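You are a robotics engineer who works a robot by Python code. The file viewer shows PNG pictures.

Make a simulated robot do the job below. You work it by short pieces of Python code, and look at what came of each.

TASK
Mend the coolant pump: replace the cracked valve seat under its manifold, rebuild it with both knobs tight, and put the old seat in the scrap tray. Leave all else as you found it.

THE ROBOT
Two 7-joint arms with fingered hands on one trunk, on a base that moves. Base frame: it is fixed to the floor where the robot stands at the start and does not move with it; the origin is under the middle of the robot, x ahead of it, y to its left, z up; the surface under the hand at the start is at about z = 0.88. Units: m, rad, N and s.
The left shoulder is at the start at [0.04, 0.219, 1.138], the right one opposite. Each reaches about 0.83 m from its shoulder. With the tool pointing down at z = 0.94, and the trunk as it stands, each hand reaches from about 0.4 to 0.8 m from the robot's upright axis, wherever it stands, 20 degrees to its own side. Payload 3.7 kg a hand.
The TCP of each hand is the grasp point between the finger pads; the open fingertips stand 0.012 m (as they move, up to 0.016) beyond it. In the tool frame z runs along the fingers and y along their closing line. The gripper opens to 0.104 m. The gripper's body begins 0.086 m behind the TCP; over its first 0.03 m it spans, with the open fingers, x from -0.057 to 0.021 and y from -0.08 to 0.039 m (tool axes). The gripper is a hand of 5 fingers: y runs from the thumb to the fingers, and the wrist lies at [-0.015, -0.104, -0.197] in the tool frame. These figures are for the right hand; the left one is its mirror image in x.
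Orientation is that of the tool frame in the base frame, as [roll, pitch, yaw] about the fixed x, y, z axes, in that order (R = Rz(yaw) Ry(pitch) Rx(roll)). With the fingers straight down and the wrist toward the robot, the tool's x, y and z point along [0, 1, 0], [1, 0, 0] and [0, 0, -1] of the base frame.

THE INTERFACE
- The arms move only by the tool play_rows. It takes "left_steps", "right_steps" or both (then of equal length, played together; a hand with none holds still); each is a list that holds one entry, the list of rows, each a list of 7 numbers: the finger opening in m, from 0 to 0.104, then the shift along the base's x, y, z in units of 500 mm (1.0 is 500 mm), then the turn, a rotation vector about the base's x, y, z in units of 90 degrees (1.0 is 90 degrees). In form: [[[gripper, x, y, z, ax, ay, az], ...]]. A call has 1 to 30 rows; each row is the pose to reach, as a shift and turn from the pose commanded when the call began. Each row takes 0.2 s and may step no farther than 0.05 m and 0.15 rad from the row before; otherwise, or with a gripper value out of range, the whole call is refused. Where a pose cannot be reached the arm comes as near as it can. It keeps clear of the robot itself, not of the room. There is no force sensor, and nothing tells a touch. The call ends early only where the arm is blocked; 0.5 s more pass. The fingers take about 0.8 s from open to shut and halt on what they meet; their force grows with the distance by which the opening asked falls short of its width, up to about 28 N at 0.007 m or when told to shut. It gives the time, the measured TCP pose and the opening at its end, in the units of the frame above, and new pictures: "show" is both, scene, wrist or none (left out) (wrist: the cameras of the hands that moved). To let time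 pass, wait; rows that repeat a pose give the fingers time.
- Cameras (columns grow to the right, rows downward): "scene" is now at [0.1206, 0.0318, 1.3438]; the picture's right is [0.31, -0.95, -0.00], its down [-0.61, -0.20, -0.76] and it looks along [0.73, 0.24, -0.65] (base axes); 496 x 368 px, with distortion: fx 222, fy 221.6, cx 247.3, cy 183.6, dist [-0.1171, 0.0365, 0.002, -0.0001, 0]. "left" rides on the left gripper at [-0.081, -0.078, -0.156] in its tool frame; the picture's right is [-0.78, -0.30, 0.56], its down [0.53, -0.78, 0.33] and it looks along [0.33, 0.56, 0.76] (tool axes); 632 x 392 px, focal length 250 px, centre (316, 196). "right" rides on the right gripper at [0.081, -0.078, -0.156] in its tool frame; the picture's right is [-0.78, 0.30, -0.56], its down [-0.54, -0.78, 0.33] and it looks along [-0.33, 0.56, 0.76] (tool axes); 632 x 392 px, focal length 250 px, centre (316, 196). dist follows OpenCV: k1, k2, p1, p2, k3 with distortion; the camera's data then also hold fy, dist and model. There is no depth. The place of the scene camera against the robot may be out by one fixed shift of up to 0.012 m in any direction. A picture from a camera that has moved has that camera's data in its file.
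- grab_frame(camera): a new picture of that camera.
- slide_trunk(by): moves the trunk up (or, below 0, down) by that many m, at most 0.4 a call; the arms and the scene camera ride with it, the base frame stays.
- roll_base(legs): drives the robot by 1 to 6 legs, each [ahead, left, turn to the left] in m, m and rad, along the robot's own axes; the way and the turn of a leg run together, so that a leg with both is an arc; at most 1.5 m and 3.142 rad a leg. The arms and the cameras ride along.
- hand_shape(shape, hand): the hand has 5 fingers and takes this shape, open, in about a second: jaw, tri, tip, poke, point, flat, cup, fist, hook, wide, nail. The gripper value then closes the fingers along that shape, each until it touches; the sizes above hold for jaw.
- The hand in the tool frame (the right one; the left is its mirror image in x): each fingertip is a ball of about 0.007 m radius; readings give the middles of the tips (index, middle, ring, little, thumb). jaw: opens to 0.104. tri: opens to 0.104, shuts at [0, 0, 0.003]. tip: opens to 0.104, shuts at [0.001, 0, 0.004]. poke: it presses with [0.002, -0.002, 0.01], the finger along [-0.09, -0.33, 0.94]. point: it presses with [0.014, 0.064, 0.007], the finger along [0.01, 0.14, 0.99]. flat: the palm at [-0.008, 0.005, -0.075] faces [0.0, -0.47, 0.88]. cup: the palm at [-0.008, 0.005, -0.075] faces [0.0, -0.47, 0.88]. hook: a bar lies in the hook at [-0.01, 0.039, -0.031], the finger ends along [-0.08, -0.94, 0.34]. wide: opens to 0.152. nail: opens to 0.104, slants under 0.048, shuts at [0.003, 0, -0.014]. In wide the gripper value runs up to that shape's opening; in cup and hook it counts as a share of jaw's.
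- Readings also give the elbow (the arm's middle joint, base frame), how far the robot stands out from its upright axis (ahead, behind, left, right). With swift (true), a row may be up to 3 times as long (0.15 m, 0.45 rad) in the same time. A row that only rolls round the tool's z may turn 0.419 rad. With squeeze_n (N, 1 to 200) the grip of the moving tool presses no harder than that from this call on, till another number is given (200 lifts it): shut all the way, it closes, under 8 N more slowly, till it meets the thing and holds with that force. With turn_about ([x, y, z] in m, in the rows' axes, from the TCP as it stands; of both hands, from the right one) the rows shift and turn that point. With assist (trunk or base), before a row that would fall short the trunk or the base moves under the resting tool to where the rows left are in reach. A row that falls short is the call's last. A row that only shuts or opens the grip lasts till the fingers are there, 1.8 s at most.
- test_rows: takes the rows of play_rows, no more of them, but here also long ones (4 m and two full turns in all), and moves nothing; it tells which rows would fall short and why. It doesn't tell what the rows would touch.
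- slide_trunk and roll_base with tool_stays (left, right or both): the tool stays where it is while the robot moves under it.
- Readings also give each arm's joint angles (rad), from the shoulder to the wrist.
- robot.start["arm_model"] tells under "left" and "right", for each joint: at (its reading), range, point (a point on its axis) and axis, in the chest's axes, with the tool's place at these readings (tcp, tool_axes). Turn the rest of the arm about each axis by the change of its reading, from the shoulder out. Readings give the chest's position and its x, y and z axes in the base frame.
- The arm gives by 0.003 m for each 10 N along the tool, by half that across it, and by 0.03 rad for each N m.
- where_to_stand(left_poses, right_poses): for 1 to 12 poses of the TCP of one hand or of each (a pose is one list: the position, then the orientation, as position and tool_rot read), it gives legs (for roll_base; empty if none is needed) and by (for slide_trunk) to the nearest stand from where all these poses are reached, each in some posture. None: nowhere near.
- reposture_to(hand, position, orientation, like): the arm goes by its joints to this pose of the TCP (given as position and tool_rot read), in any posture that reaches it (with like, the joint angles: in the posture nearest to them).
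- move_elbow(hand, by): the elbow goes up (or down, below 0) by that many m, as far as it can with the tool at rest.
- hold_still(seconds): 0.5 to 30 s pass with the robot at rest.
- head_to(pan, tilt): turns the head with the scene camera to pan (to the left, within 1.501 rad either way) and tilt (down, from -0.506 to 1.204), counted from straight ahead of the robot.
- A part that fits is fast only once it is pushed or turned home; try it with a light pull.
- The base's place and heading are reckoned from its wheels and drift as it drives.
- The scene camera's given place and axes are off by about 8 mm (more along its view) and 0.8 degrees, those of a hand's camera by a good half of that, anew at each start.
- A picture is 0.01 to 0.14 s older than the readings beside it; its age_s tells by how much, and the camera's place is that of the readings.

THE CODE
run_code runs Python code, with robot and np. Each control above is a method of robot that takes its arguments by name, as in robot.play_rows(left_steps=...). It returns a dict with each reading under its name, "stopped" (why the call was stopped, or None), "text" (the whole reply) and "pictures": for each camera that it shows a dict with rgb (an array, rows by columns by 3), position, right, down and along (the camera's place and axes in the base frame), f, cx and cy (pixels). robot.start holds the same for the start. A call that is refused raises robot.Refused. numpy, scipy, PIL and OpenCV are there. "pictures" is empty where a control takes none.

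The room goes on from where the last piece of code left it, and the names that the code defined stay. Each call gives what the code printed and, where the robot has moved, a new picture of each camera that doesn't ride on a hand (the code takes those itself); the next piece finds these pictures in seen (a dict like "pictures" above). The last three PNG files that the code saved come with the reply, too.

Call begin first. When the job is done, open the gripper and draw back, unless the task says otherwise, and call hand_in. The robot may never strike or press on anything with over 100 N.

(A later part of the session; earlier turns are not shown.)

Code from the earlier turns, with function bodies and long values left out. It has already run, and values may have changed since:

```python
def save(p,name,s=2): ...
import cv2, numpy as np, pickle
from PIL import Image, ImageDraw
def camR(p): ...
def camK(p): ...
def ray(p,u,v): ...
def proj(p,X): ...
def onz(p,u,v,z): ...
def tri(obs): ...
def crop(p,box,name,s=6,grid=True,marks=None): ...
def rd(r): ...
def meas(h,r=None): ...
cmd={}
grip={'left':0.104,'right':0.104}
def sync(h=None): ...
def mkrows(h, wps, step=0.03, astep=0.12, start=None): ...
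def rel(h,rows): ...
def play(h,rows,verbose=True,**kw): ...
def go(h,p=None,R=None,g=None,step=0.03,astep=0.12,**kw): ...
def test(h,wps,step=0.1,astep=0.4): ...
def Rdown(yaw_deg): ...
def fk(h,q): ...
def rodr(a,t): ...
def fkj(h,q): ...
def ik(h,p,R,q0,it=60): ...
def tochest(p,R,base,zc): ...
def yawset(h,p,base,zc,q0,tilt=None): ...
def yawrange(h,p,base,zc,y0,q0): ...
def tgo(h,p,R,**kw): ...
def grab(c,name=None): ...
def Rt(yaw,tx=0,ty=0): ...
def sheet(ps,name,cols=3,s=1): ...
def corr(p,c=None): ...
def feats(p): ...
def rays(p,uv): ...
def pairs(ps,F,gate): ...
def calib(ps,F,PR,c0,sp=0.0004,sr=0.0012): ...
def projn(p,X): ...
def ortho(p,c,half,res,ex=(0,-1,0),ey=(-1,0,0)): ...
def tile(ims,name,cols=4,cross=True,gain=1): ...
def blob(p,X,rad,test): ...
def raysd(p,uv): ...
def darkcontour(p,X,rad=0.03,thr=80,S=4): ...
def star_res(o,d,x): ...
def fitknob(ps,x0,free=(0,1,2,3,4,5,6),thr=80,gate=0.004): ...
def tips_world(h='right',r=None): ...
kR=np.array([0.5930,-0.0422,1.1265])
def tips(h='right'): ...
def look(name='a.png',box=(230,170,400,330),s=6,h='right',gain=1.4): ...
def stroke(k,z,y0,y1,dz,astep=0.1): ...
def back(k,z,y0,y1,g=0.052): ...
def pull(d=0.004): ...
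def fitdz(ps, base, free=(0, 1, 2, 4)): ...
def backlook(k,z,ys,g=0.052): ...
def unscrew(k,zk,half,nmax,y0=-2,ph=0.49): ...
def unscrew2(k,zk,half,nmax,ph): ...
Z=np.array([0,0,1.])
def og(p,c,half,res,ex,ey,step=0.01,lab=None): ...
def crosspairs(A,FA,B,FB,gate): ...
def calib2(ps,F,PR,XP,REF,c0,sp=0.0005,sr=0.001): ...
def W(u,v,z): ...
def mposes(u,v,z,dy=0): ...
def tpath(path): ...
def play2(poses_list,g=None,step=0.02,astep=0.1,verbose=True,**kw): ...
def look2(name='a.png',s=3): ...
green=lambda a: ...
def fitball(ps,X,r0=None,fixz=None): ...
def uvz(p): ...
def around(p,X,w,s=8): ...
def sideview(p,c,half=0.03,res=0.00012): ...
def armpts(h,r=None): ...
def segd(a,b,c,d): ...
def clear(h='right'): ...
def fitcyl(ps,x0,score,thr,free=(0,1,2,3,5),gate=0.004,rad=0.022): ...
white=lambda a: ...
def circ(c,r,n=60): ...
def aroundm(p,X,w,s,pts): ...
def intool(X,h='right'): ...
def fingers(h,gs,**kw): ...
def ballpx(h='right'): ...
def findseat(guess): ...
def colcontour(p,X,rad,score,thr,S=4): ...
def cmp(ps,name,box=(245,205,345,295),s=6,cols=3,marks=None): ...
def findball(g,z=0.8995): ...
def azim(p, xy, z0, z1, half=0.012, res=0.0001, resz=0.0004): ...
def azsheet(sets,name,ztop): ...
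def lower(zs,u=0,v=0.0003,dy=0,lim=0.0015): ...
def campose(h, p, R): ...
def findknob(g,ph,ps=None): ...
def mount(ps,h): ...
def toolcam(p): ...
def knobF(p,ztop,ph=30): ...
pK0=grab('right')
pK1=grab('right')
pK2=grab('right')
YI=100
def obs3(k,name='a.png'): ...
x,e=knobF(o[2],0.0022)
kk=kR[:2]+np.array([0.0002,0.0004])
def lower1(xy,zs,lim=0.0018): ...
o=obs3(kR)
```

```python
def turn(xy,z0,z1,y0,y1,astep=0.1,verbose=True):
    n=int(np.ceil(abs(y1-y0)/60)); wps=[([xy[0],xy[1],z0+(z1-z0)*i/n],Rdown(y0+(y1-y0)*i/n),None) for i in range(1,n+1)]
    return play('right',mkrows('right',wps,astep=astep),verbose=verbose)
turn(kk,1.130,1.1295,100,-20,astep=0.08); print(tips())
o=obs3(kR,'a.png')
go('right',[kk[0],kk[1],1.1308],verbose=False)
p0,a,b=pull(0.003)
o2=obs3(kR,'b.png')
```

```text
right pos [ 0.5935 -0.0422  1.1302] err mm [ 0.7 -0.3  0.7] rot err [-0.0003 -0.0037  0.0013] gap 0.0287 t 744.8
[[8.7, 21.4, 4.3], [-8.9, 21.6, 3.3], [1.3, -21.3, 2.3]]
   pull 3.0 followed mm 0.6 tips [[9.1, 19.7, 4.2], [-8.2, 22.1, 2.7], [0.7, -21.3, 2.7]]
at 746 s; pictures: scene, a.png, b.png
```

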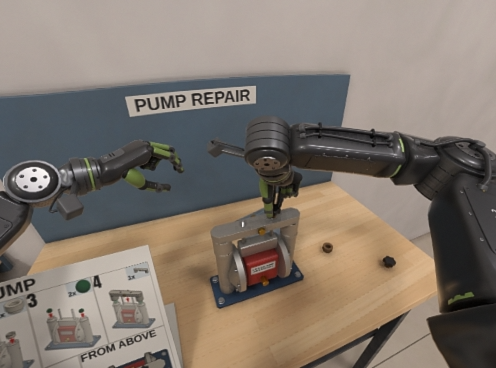

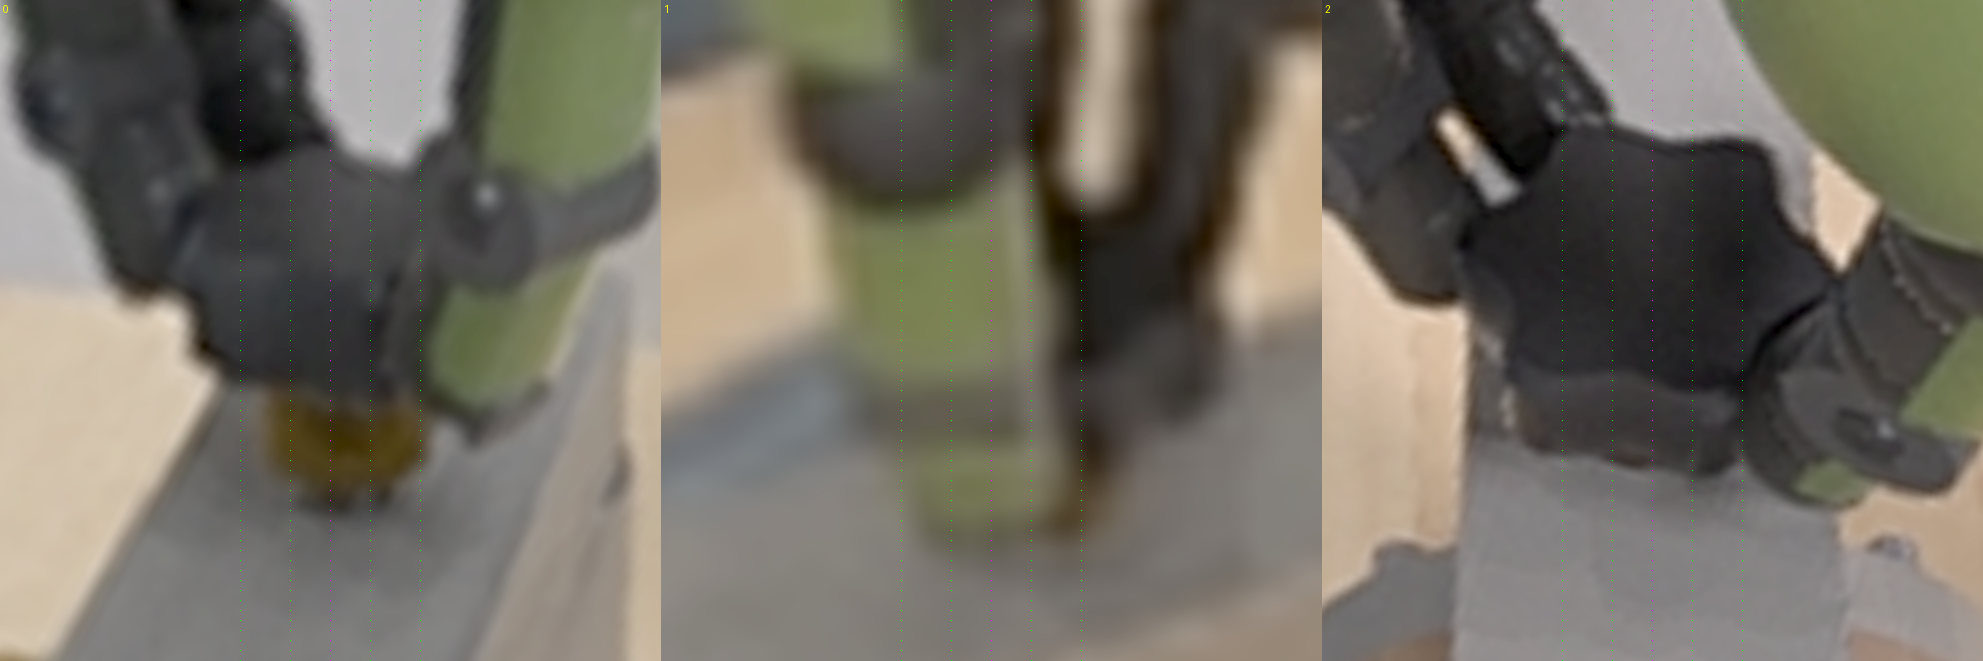

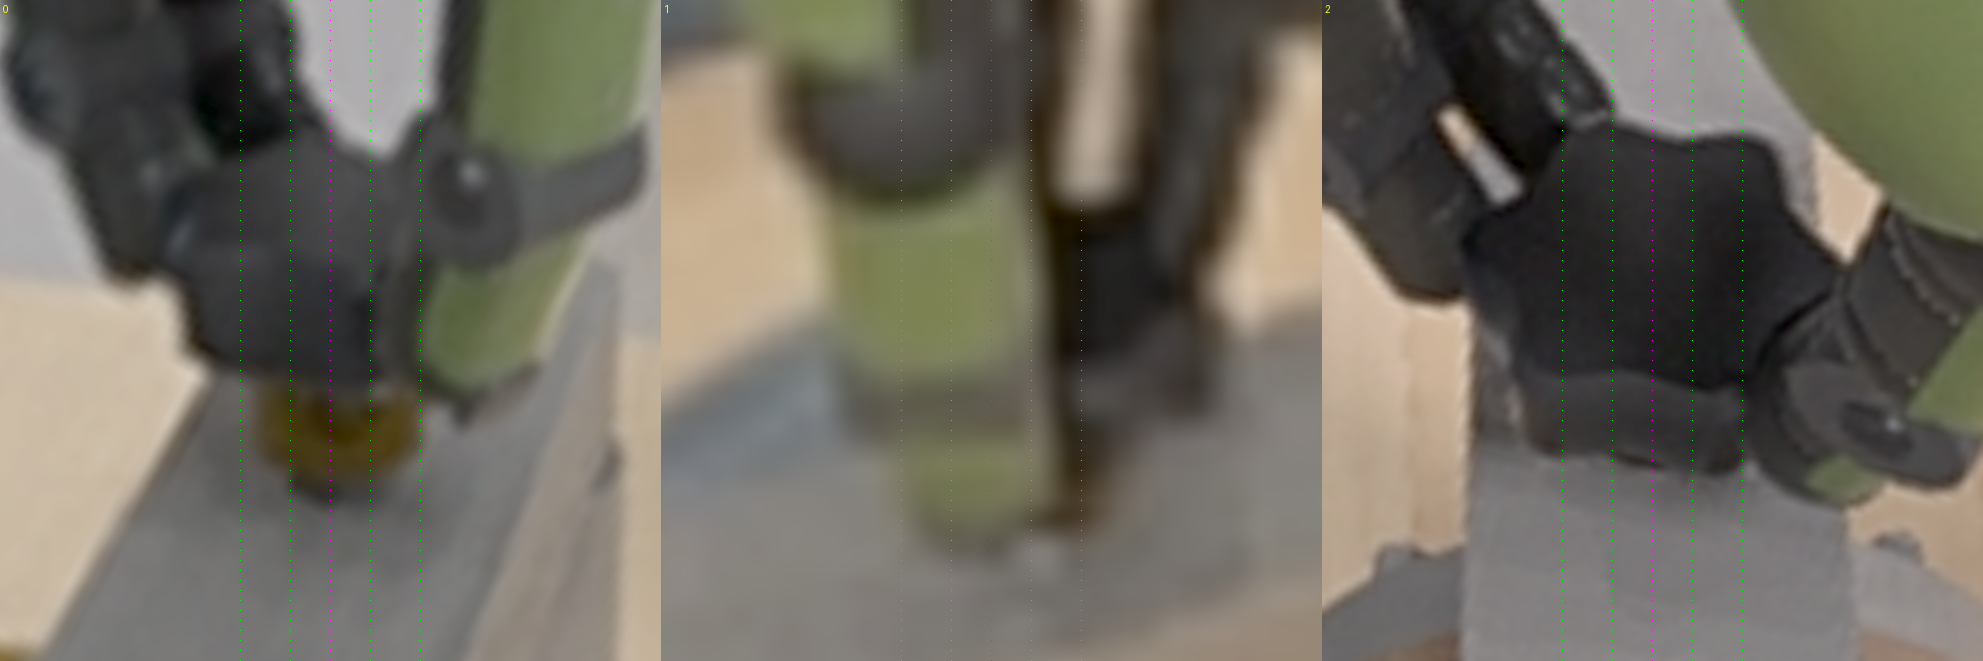

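```python
go('right',p0,verbose=False)
def wrap60(a): return (a+30)%60-30
def phaseF(ztop=0.0025,ph=30):
    p=grab('right'); best=None
    for d in (0,-20,20):
        x,e=knobF(p,ztop,ph+d)
        tc=toolcam(p); uv=darkcontour(tc,[0,0,ztop-0.005]); dd=raysd(tc,uv); res=star_res(np.tile(tc['position'],(len(dd),1)),dd,x); sc=np.mean(np.exp(-(res/0.0006)**2))*len(res)
        if best is None or sc>best[0]: best=(sc,x,e)
    x=best[1]; return wrap60(np.degrees(x[4])-30),x[:2]*1000,p
def curyaw(): 
    y=cmd['right'][1].apply([0,1,0]); a=np.degrees(np.arctan2(y[1],y[0])); return a+360 if a<-90 else a
def screw(k,zk,ph,nmax,sub=60,sq=200,stop_slip=8,span=180):
    # ph: knob lobe phase in the base frame (deg). returns zk, ph, tight
    for i in range(nmax):
        y0=160+wrap60(ph-30-160); c=curyaw()
        ys=[y for y in (y0-120,y0-60,y0) if y>c+10]
        ps=backlook(k,zk,ys or [y0])
        x,e=fitdz(ps,[k[0],k[1],zk+0.0025,0,np.radians(ph),0.017,0.0018],(0,1,2,4) if len(ps)>1 else (0,1,4))
        d0,_,_=phaseF(); ph=y0+30+d0
        print('top',round(x[2],4),x[:2],'phase',round(ph%60,1),e)
        if abs(x[2]-0.0025-zk)>0.004: print('odd'); return zk,ph,False
        if len(ps)>1: zk=(zk+x[2]-0.0025)/2
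        y0=y0+d0
        go('right',[k[0],k[1],zk],Rdown(y0),verbose=False)
        go('right',g=0.0,verbose=False,squeeze_n=sq); d0,_,_=phaseF()
        y=y0
        for j in range(int(span/sub)):
            turn(k,zk,zk-0.0008*sub/180,y,y-sub,verbose=False); y-=sub; zk-=0.0008*sub/180
            d,off,p=phaseF(ph=30+d0); re=(meas('right')[1]*cmd['right'][1].inv()).as_rotvec()[2]
            print('   yaw',round(y),'slip',round(wrap60(d-d0),1),'twist mrad',round(re*1000,1),'dz',round((meas('right')[0][2]-zk)*1000,1),off.round(1))
            ph=y+30+d
            if abs(wrap60(d-d0))>stop_slip or re>0.015: print('SNUG'); return zk,ph,True
    return zk,ph,False
kR[:2]=[0.5928,-0.0422]
zk,ph,snug=screw(kR,1.1305,13.5,4)
o=obs3(kR)
```

```text
top 1.1331 [ 0.5941 -0.0419] phase 13.5 1.37
   yaw 104 slip -0.9 twist mrad -2.0 dz -1.2 [ 0.5 -1.7]
   yaw 44 slip 1.1 twist mrad -5.0 dz -0.6 [ 0.5 -1.8]
   yaw -16 slip 1.3 twist mrad -4.8 dz -0.7 [ 0.3 -1.8]
top 1.1329 [ 0.5945 -0.042 ] phase 14.8 1.13
   yaw 105 slip 1.9 twist mrad -1.4 dz 0.9 [-0.6 -1.2]
   yaw 45 slip -1.2 twist mrad -0.4 dz -0.5 [-0.3 -0.9]
   yaw -15 slip -7.0 twist mrad -4.2 dz -2.6 [ 0.8 -2.2]
top 1.1333 [ 0.5929 -0.0435] phase 7.8 0.83
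   yaw 98 slip 1.5 twist mrad -2.4 dz -1.0 [-0.3 -2. ]
   yaw 38 slip -3.5 twist mrad -2.4 dz -1.4 [ 3.3 -0.9]
   yaw -22 slip 1.2 twist mrad -0.2 dz -0.3 [ 0.4 -1.9]
top 1.132 [ 0.5939 -0.0422] phase 9.0 0.62
   yaw 99 slip 0.6 twist mrad -2.6 dz -1.2 [-0.5 -0.8]
   yaw 39 slip -0.5 twist mrad -5.6 dz -1.6 [ 0.5 -0.8]
   yaw -21 slip 0.9 twist mrad -1.4 dz -1.6 [-0.1 -1.1]
at 818 s; pictures: scene, a.png
```

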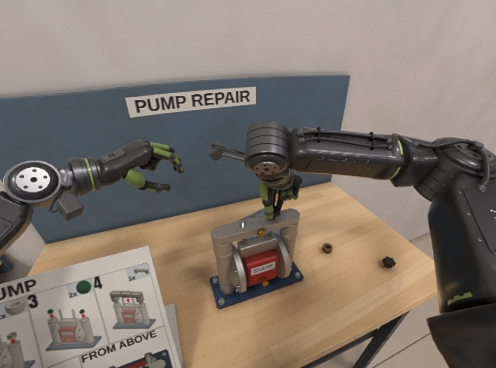

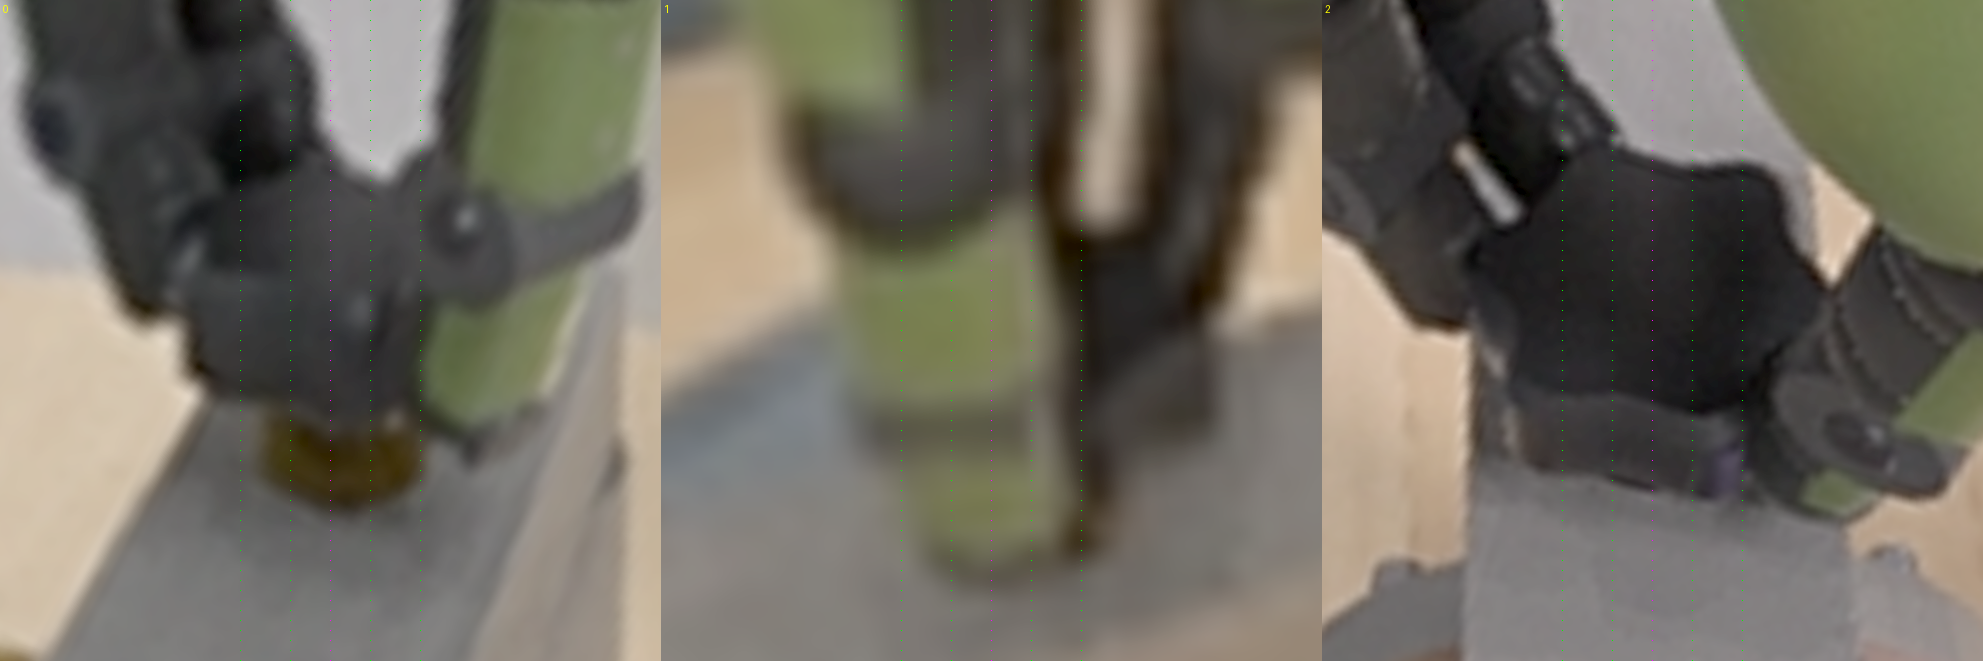

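```python
kR[:2]=[0.5932,-0.0422]
zk,ph,snug=screw(kR,zk-0.0012,ph,4,sub=45)
o=obs3(kR); look('b.png')
```

```text
top 1.1337 [ 0.5913 -0.044 ] phase 9.9 1.01
   yaw 115 slip -0.4 twist mrad 2.3 dz -1.0 [-0.4 -0.5]
   yaw 70 slip 0.5 twist mrad -4.4 dz -1.4 [-0.5 -1.3]
   yaw 25 slip 1.6 twist mrad -6.1 dz -2.1 [-0.6 -1.6]
   yaw -20 slip 1.5 twist mrad -3.7 dz -2.0 [-0.3 -1.2]
top 1.1305 [ 0.5932 -0.0429] phase 11.4 0.45
   yaw 116 slip 0.7 twist mrad 2.6 dz -1.5 [-0.2 -0.5]
   yaw 71 slip -3.7 twist mrad -2.2 dz -1.5 [ 0.  -0.7]
   yaw 26 slip 28.9 twist mrad -5.8 dz -1.6 [-5.8  9.8]
SNUG
at 852 s; pictures: scene, a.png, b.png
```

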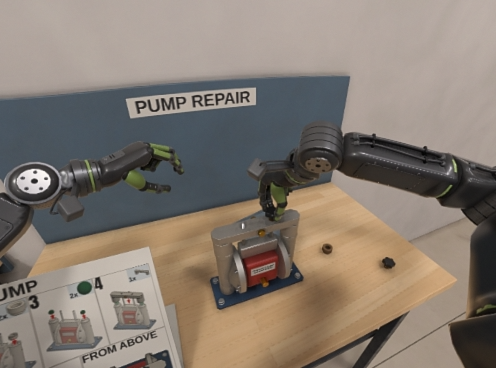

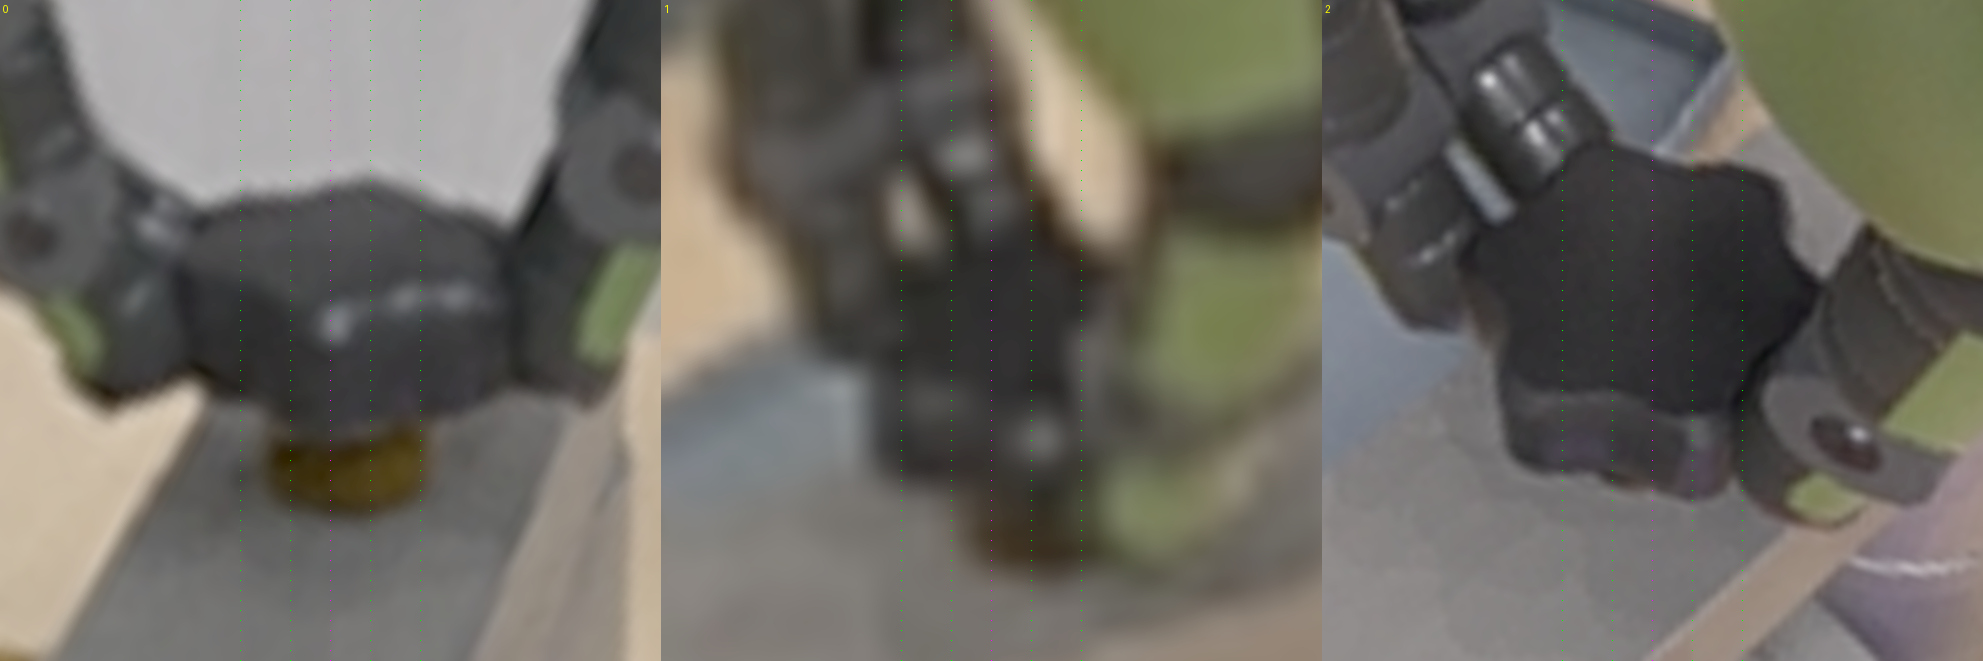

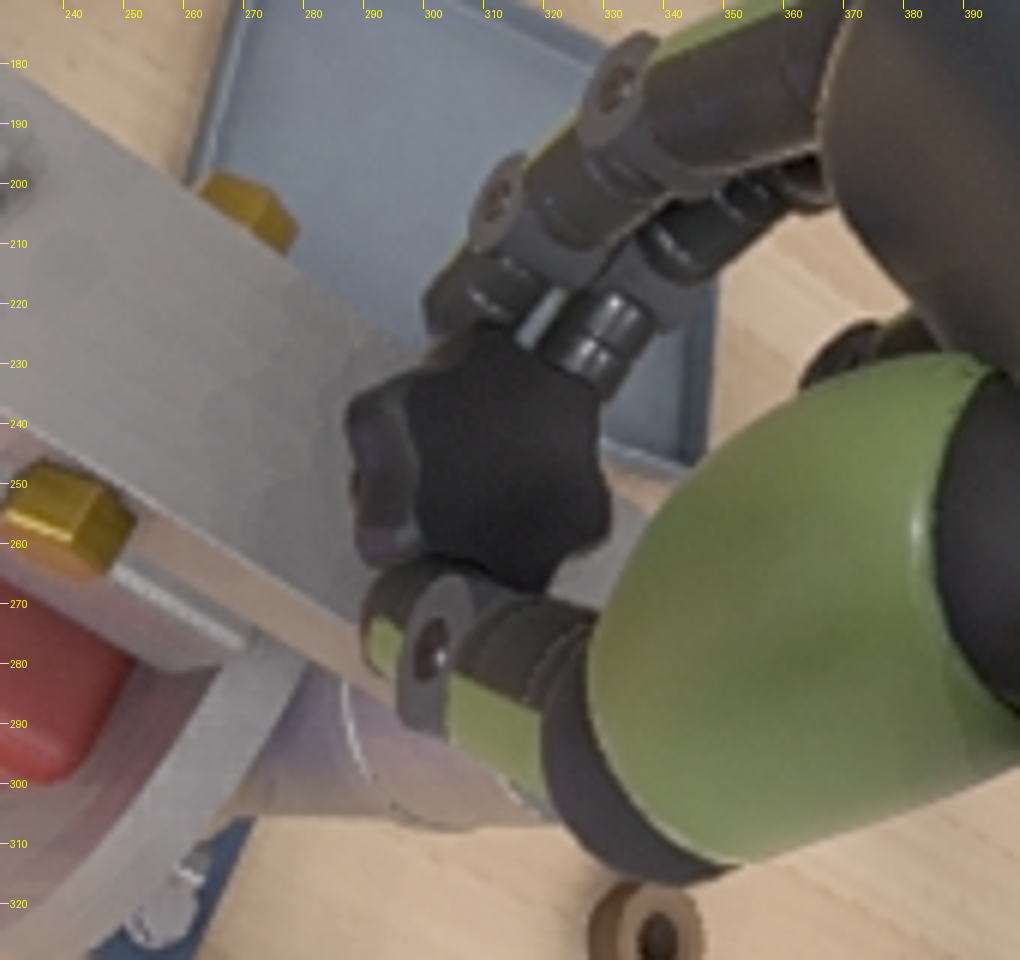

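```python
print(meas('right'), curyaw(), zk, ph, grip)
```

```text
(array([ 0.5936, -0.0416,  1.1261]), Rotation.from_matrix(array([[-0.4396,  0.8982,  0.0055],
                            [ 0.8982,  0.4396,  0.0038],
                            [ 0.001 ,  0.0066, -1.    ]]))) 26.41162327529382 1.1276698165340224 85.27218367323016 {'left': 0.03, 'right': 0.0}
at 852 s; pictures: none, as the robot has not moved
```

```python
pl,ps,pr=obs3(kR,'a.png'); p=look('b.png')
print(phaseF()[:2])
Image.fromarray(grab('scene')['rgb']).resize((992,736),Image.LANCZOS).save('c.png')
```

```text
(np.float64(24.225736517829837), array([0.3646, 0.7677]))
at 852 s; pictures: a.png, b.png, c.png
```

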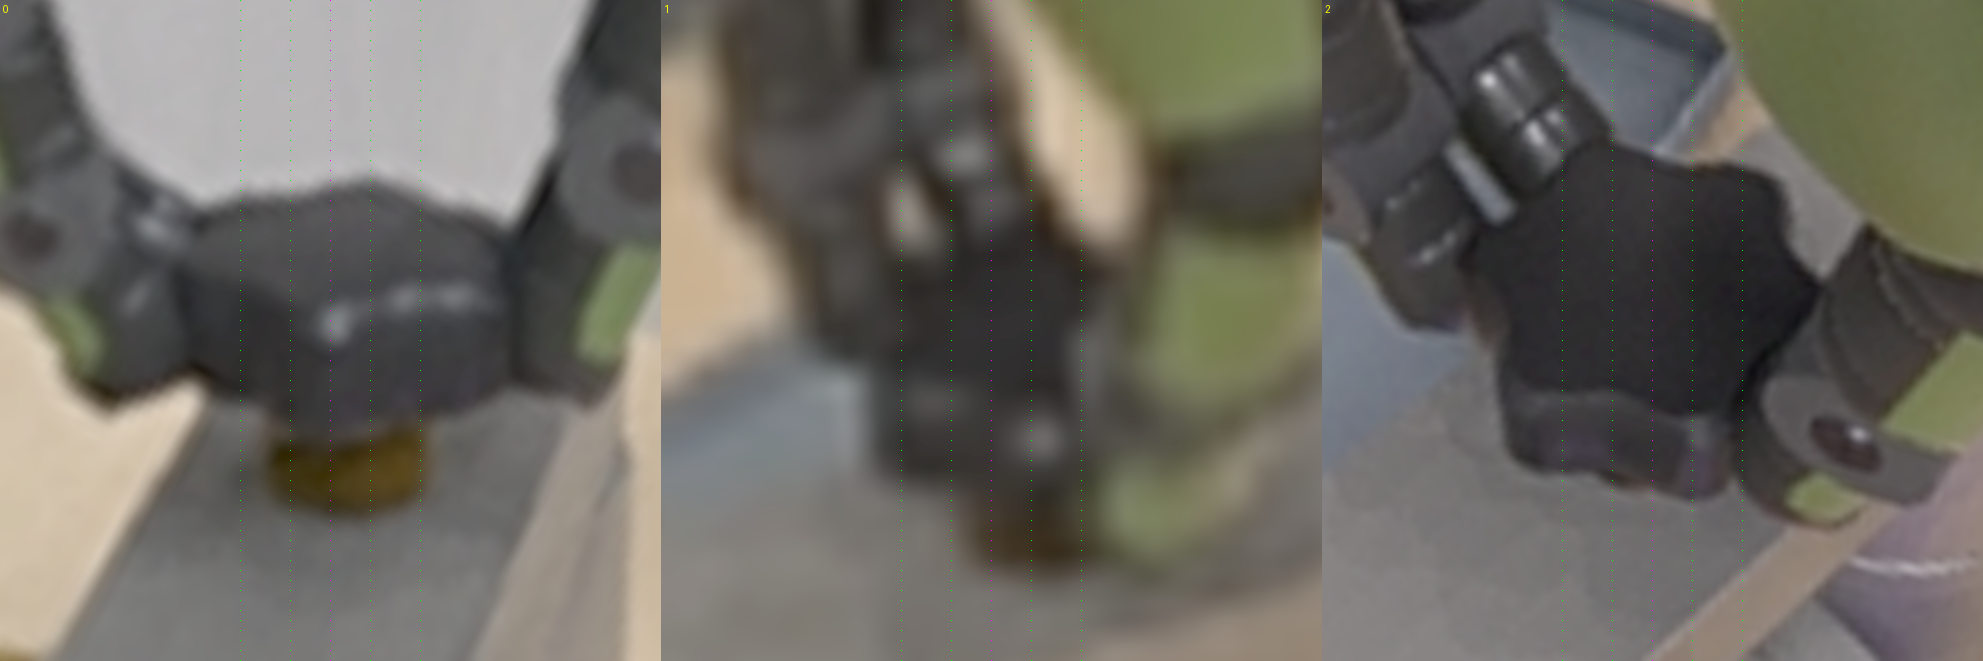

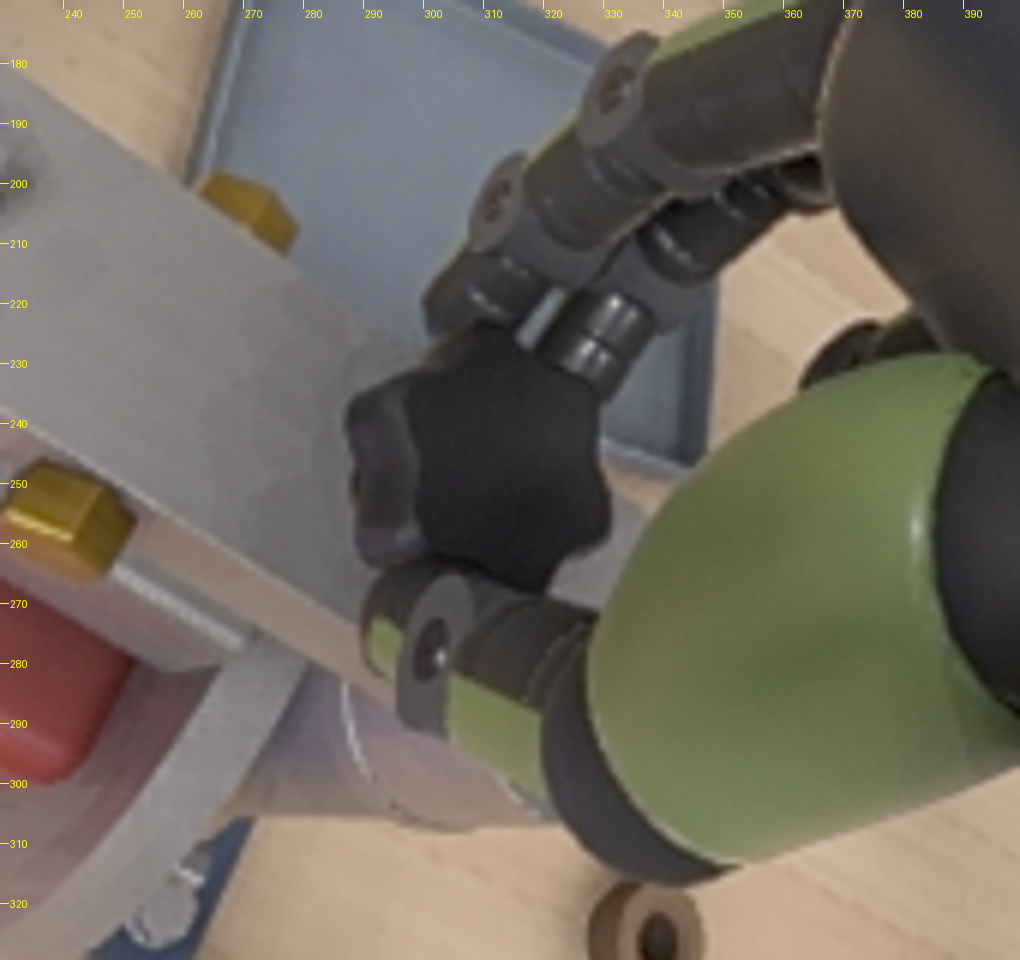

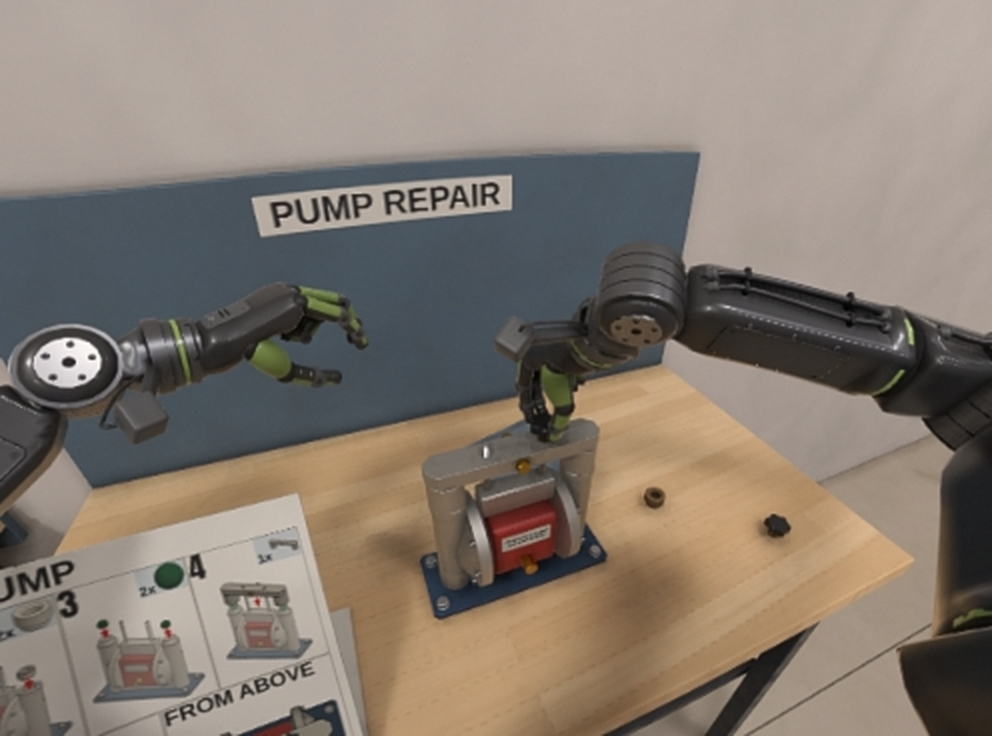

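```python
def kcrop(p,box=(275,205,345,285),s=5):
    a=np.array(Image.fromarray(p['rgb']).crop(box).resize(((box[2]-box[0])*s,(box[3]-box[1])*s),Image.BICUBIC)); return (255*(a/255.)**(1/1.6)).astype(np.uint8)
def twist(): return (meas('right')[1]*cmd['right'][1].inv()).as_rotvec()[2]*1000
def tighten(k,zk,yend,sub=20,lim=12):
    y=curyaw(); ims=[kcrop(grab('right'))]; print('start',round(y,1),round(twist(),1),tips())
    while y-sub>=yend-1e-6:
        turn(k,zk,zk-0.0015*sub/360,y,y-sub,verbose=False); y-=sub; zk-=0.0015*sub/360
        ims.append(kcrop(grab('right'))); t=twist()
        print('yaw',round(y,1),'twist',round(t,1),'dz',round((meas('right')[0][2]-zk)*1000,1),tips())
        if t>lim: print('resists'); break
    tile(ims,'a.png',5,False); return zk
zk=tighten(kR,zk,-55)
```

```text
start 26.4 -5.8 [[9.2, 19.4, 3.5], [-9.1, 20.2, 4.4], [0.7, -20.0, 3.4]]
yaw 6.4 twist 0.3 dz -1.3 [[9.2, 19.4, 3.5], [-9.1, 20.2, 4.4], [0.7, -20.0, 3.4]]
yaw -13.6 twist -4.6 dz -1.4 [[9.2, 19.1, 3.3], [-9.1, 20.2, 4.4], [0.0, -21.0, 2.4]]
yaw -33.6 twist -1.6 dz -1.3 [[9.2, 19.1, 3.3], [-9.1, 20.2, 4.4], [0.0, -21.0, 2.4]]
yaw -53.6 twist -3.5 dz -1.2 [[9.2, 19.1, 3.3], [-9.1, 20.2, 4.4], [0.0, -21.0, 2.4]]
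at 857 s; pictures: scene, a.png
```

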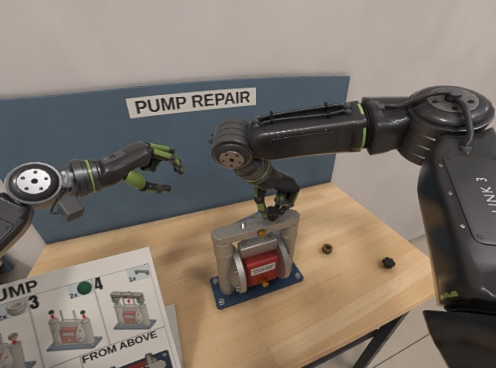

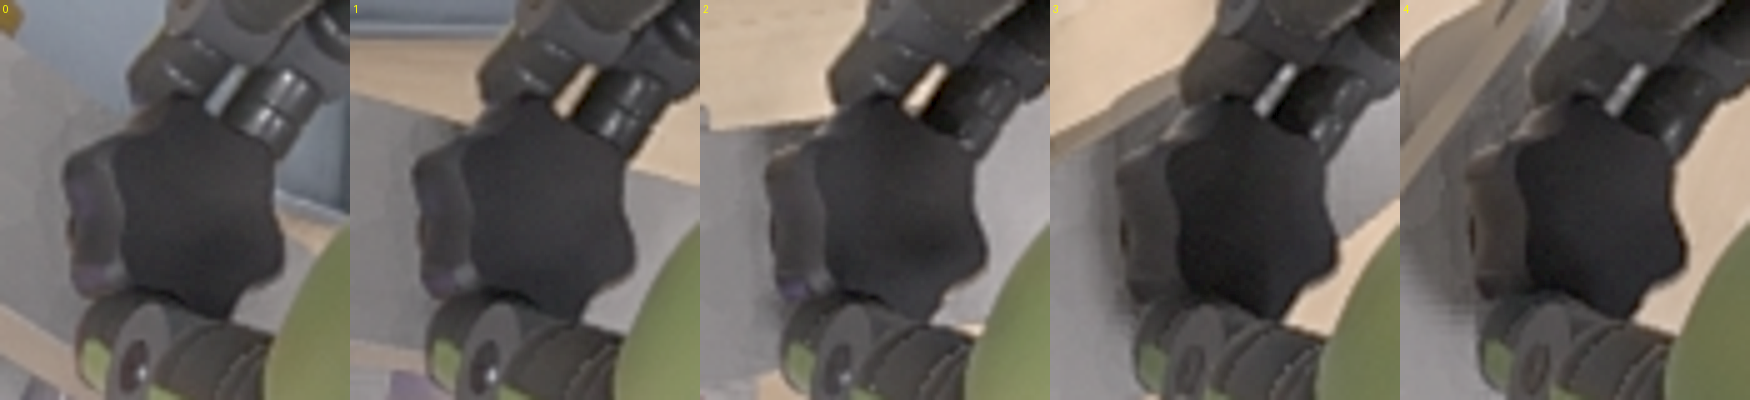

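```python
def regrip(k,zk,back=180,sq=200,dy=0):
    y=curyaw(); go('right',g=0.052,verbose=False)
    turn(k,zk,zk,y,y+back+dy,astep=0.14,verbose=False)
    p=corr(grab('right')); a=kcrop(p)
    x,e=fitdz([p],[k[0],k[1],zk+0.001,0,np.radians(y+30),0.017,0.0018],(0,1,4)); print('fit',x[:2],round(np.degrees(x[4])%60,1),'expected',round((y+30)%60,1),e)
    go('right',g=0.0,verbose=False,squeeze_n=sq); print(tips()); return a
a0=regrip(kR,zk)
zk=tighten(kR,zk,-55,sub=20)
```

```text
fit [ 0.5933 -0.0413] 36.6 expected 36.4 0.26
[[9.3, 19.1, 4.2], [-8.6, 20.8, 3.3], [-0.3, -21.4, 3.1]]
start 126.4 -4.9 [[9.3, 19.1, 4.2], [-8.6, 20.8, 3.3], [-0.3, -21.4, 3.1]]
yaw 106.4 twist 1.1 dz -2.1 [[10.2, 18.9, 4.1], [-8.1, 20.0, 4.1], [-1.5, -21.1, 2.9]]
yaw 86.4 twist -4.0 dz -2.2 [[10.2, 18.9, 4.1], [-8.1, 20.0, 4.1], [-1.5, -21.1, 2.9]]
yaw 66.4 twist -1.9 dz -2.1 [[10.2, 18.9, 4.1], [-8.1, 20.0, 4.1], [-1.5, -21.1, 2.9]]
yaw 46.4 twist -2.8 dz -1.0 [[10.2, 18.9, 4.1], [-8.1, 20.0, 4.1], [-0.2, -21.0, 2.9]]
yaw 26.4 twist -5.8 dz -1.0 [[10.2, 18.9, 4.1], [-8.1, 20.0, 4.1], [1.0, -21.1, 3.6]]
yaw 6.4 twist -4.7 dz -1.1 [[10.2, 18.9, 4.1], [-9.9, 19.9, 3.7], [0.3, -21.7, 2.8]]
yaw -13.6 twist -1.6 dz -1.0 [[6.2, 18.8, 5.1], [-10.3, 19.4, 3.7], [1.7, -21.2, 3.2]]
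yaw -33.6 twist -5.6 dz -1.1 [[10.1, 17.9, 4.7], [-10.1, 20.0, 4.3], [-3.0, -21.0, 2.1]]
yaw -53.6 twist -2.5 dz -1.3 [[10.1, 17.9, 4.7], [-6.6, 20.1, 4.0], [-0.1, -21.2, 3.3]]
at 876 s; pictures: scene, a.png
```

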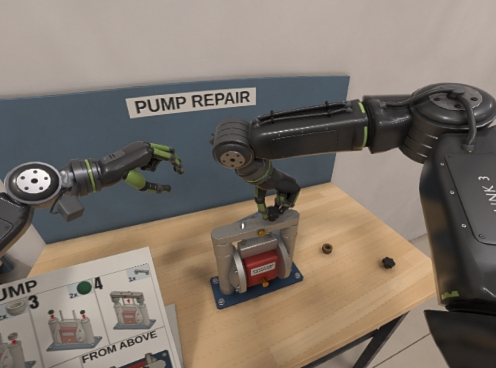

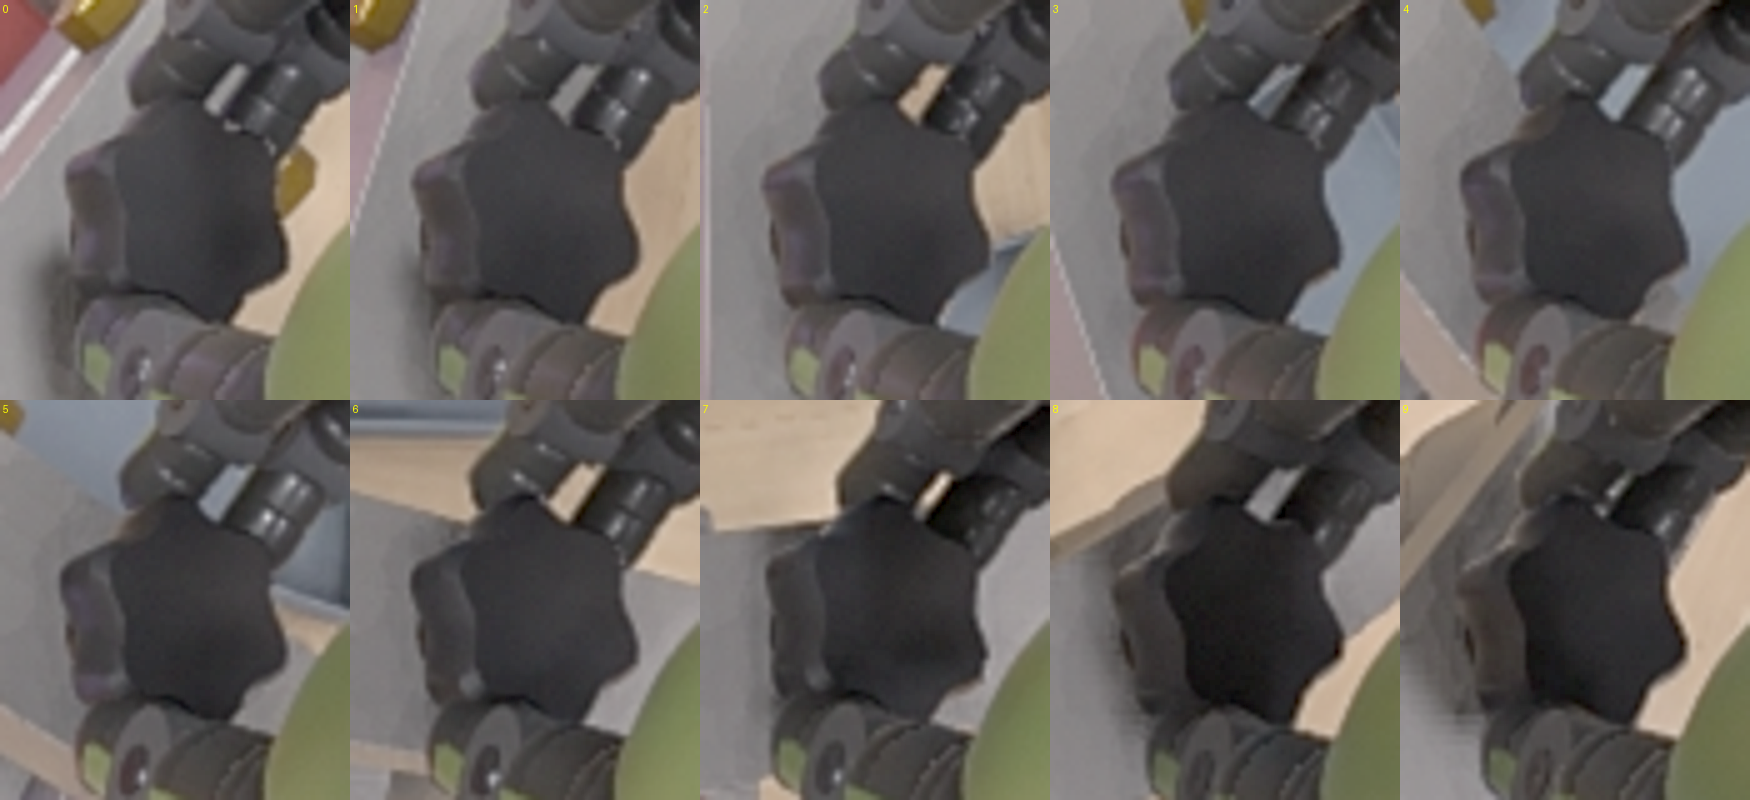

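```python
y=curyaw(); go('right',g=0.052,verbose=False)
ps=backlook(kR,zk,[y+60,y+120,y+180])
x,e=fitdz(ps,[kR[0],kR[1],zk+0.001,0,np.radians(y+30),0.017,0.0018],(0,1,2,4)); print(x[:3],np.degrees(x[4])%60,'expected',(y+30)%60,e,zk)
pl,ps_,pr=obs3(kR,'b.png')
```

```text
[ 0.5927 -0.0419  1.1299] 41.64773299297724 expected 36.411623275293856 0.51 1.1265864832006878
at 884 s; pictures: scene, b.png
```

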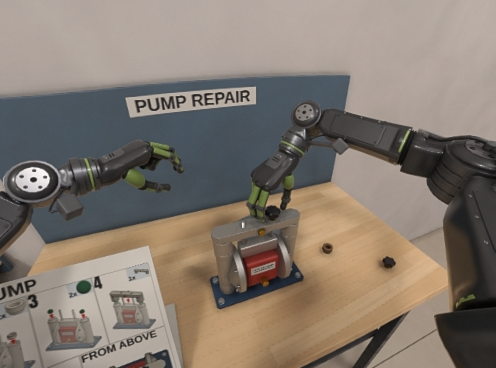

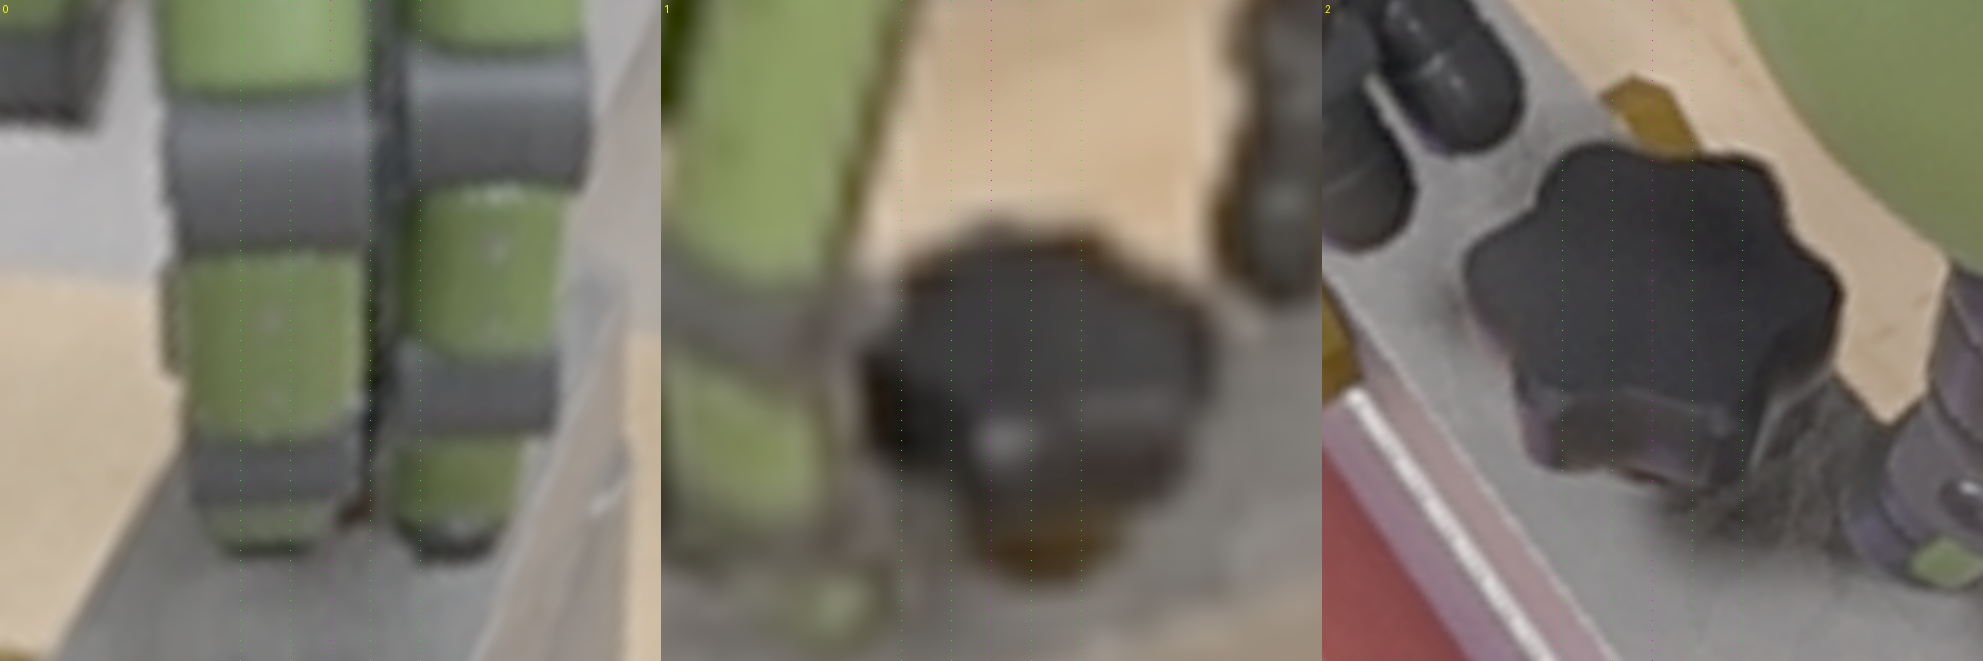

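```python
zk=1.1268
go('right',[kR[0],kR[1],zk],Rdown(131.6),verbose=False); go('right',g=0.0,verbose=False,squeeze_n=200)
zk=tighten(kR,zk,-50,sub=20)
```

```text
start 131.6 -3.5 [[8.9, 19.5, 3.8], [-7.6, 20.3, 3.2], [0.2, -20.8, 3.3]]
yaw 111.6 twist -0.4 dz -1.7 [[8.9, 19.5, 3.8], [-7.1, 20.3, 4.3], [0.2, -20.8, 3.3]]
yaw 91.6 twist 2.7 dz -1.6 [[8.9, 19.5, 3.8], [-7.1, 20.3, 4.3], [-0.3, -20.8, 2.4]]
yaw 71.6 twist -1.4 dz -1.6 [[8.9, 19.5, 3.8], [-7.1, 20.3, 4.3], [0.2, -20.3, 3.8]]
yaw 51.6 twist 0.6 dz -1.6 [[8.9, 19.5, 3.8], [-7.1, 20.3, 4.3], [-0.3, -21.9, 3.1]]
yaw 31.6 twist 2.7 dz -2.0 [[10.6, 17.8, 3.7], [-9.7, 18.2, 2.6], [-2.3, -19.0, 2.0]]
yaw 11.6 twist 3.7 dz -2.0 [[8.6, 18.1, 4.4], [-9.7, 18.2, 2.6], [-2.6, -20.1, 2.0]]
yaw -8.4 twist 9.8 dz -1.6 [[8.6, 18.1, 4.4], [-10.7, 17.8, 3.1], [-2.6, -20.1, 2.0]]
yaw -28.4 twist 10.9 dz -1.5 [[8.3, 18.2, 3.6], [-10.6, 18.3, 4.0], [-2.6, -20.1, 2.0]]
yaw -48.4 twist 16.9 dz -1.5 [[8.3, 18.2, 3.6], [-10.6, 18.3, 4.0], [-3.7, -20.6, 1.8]]
resists
at 898 s; pictures: scene, a.png
```

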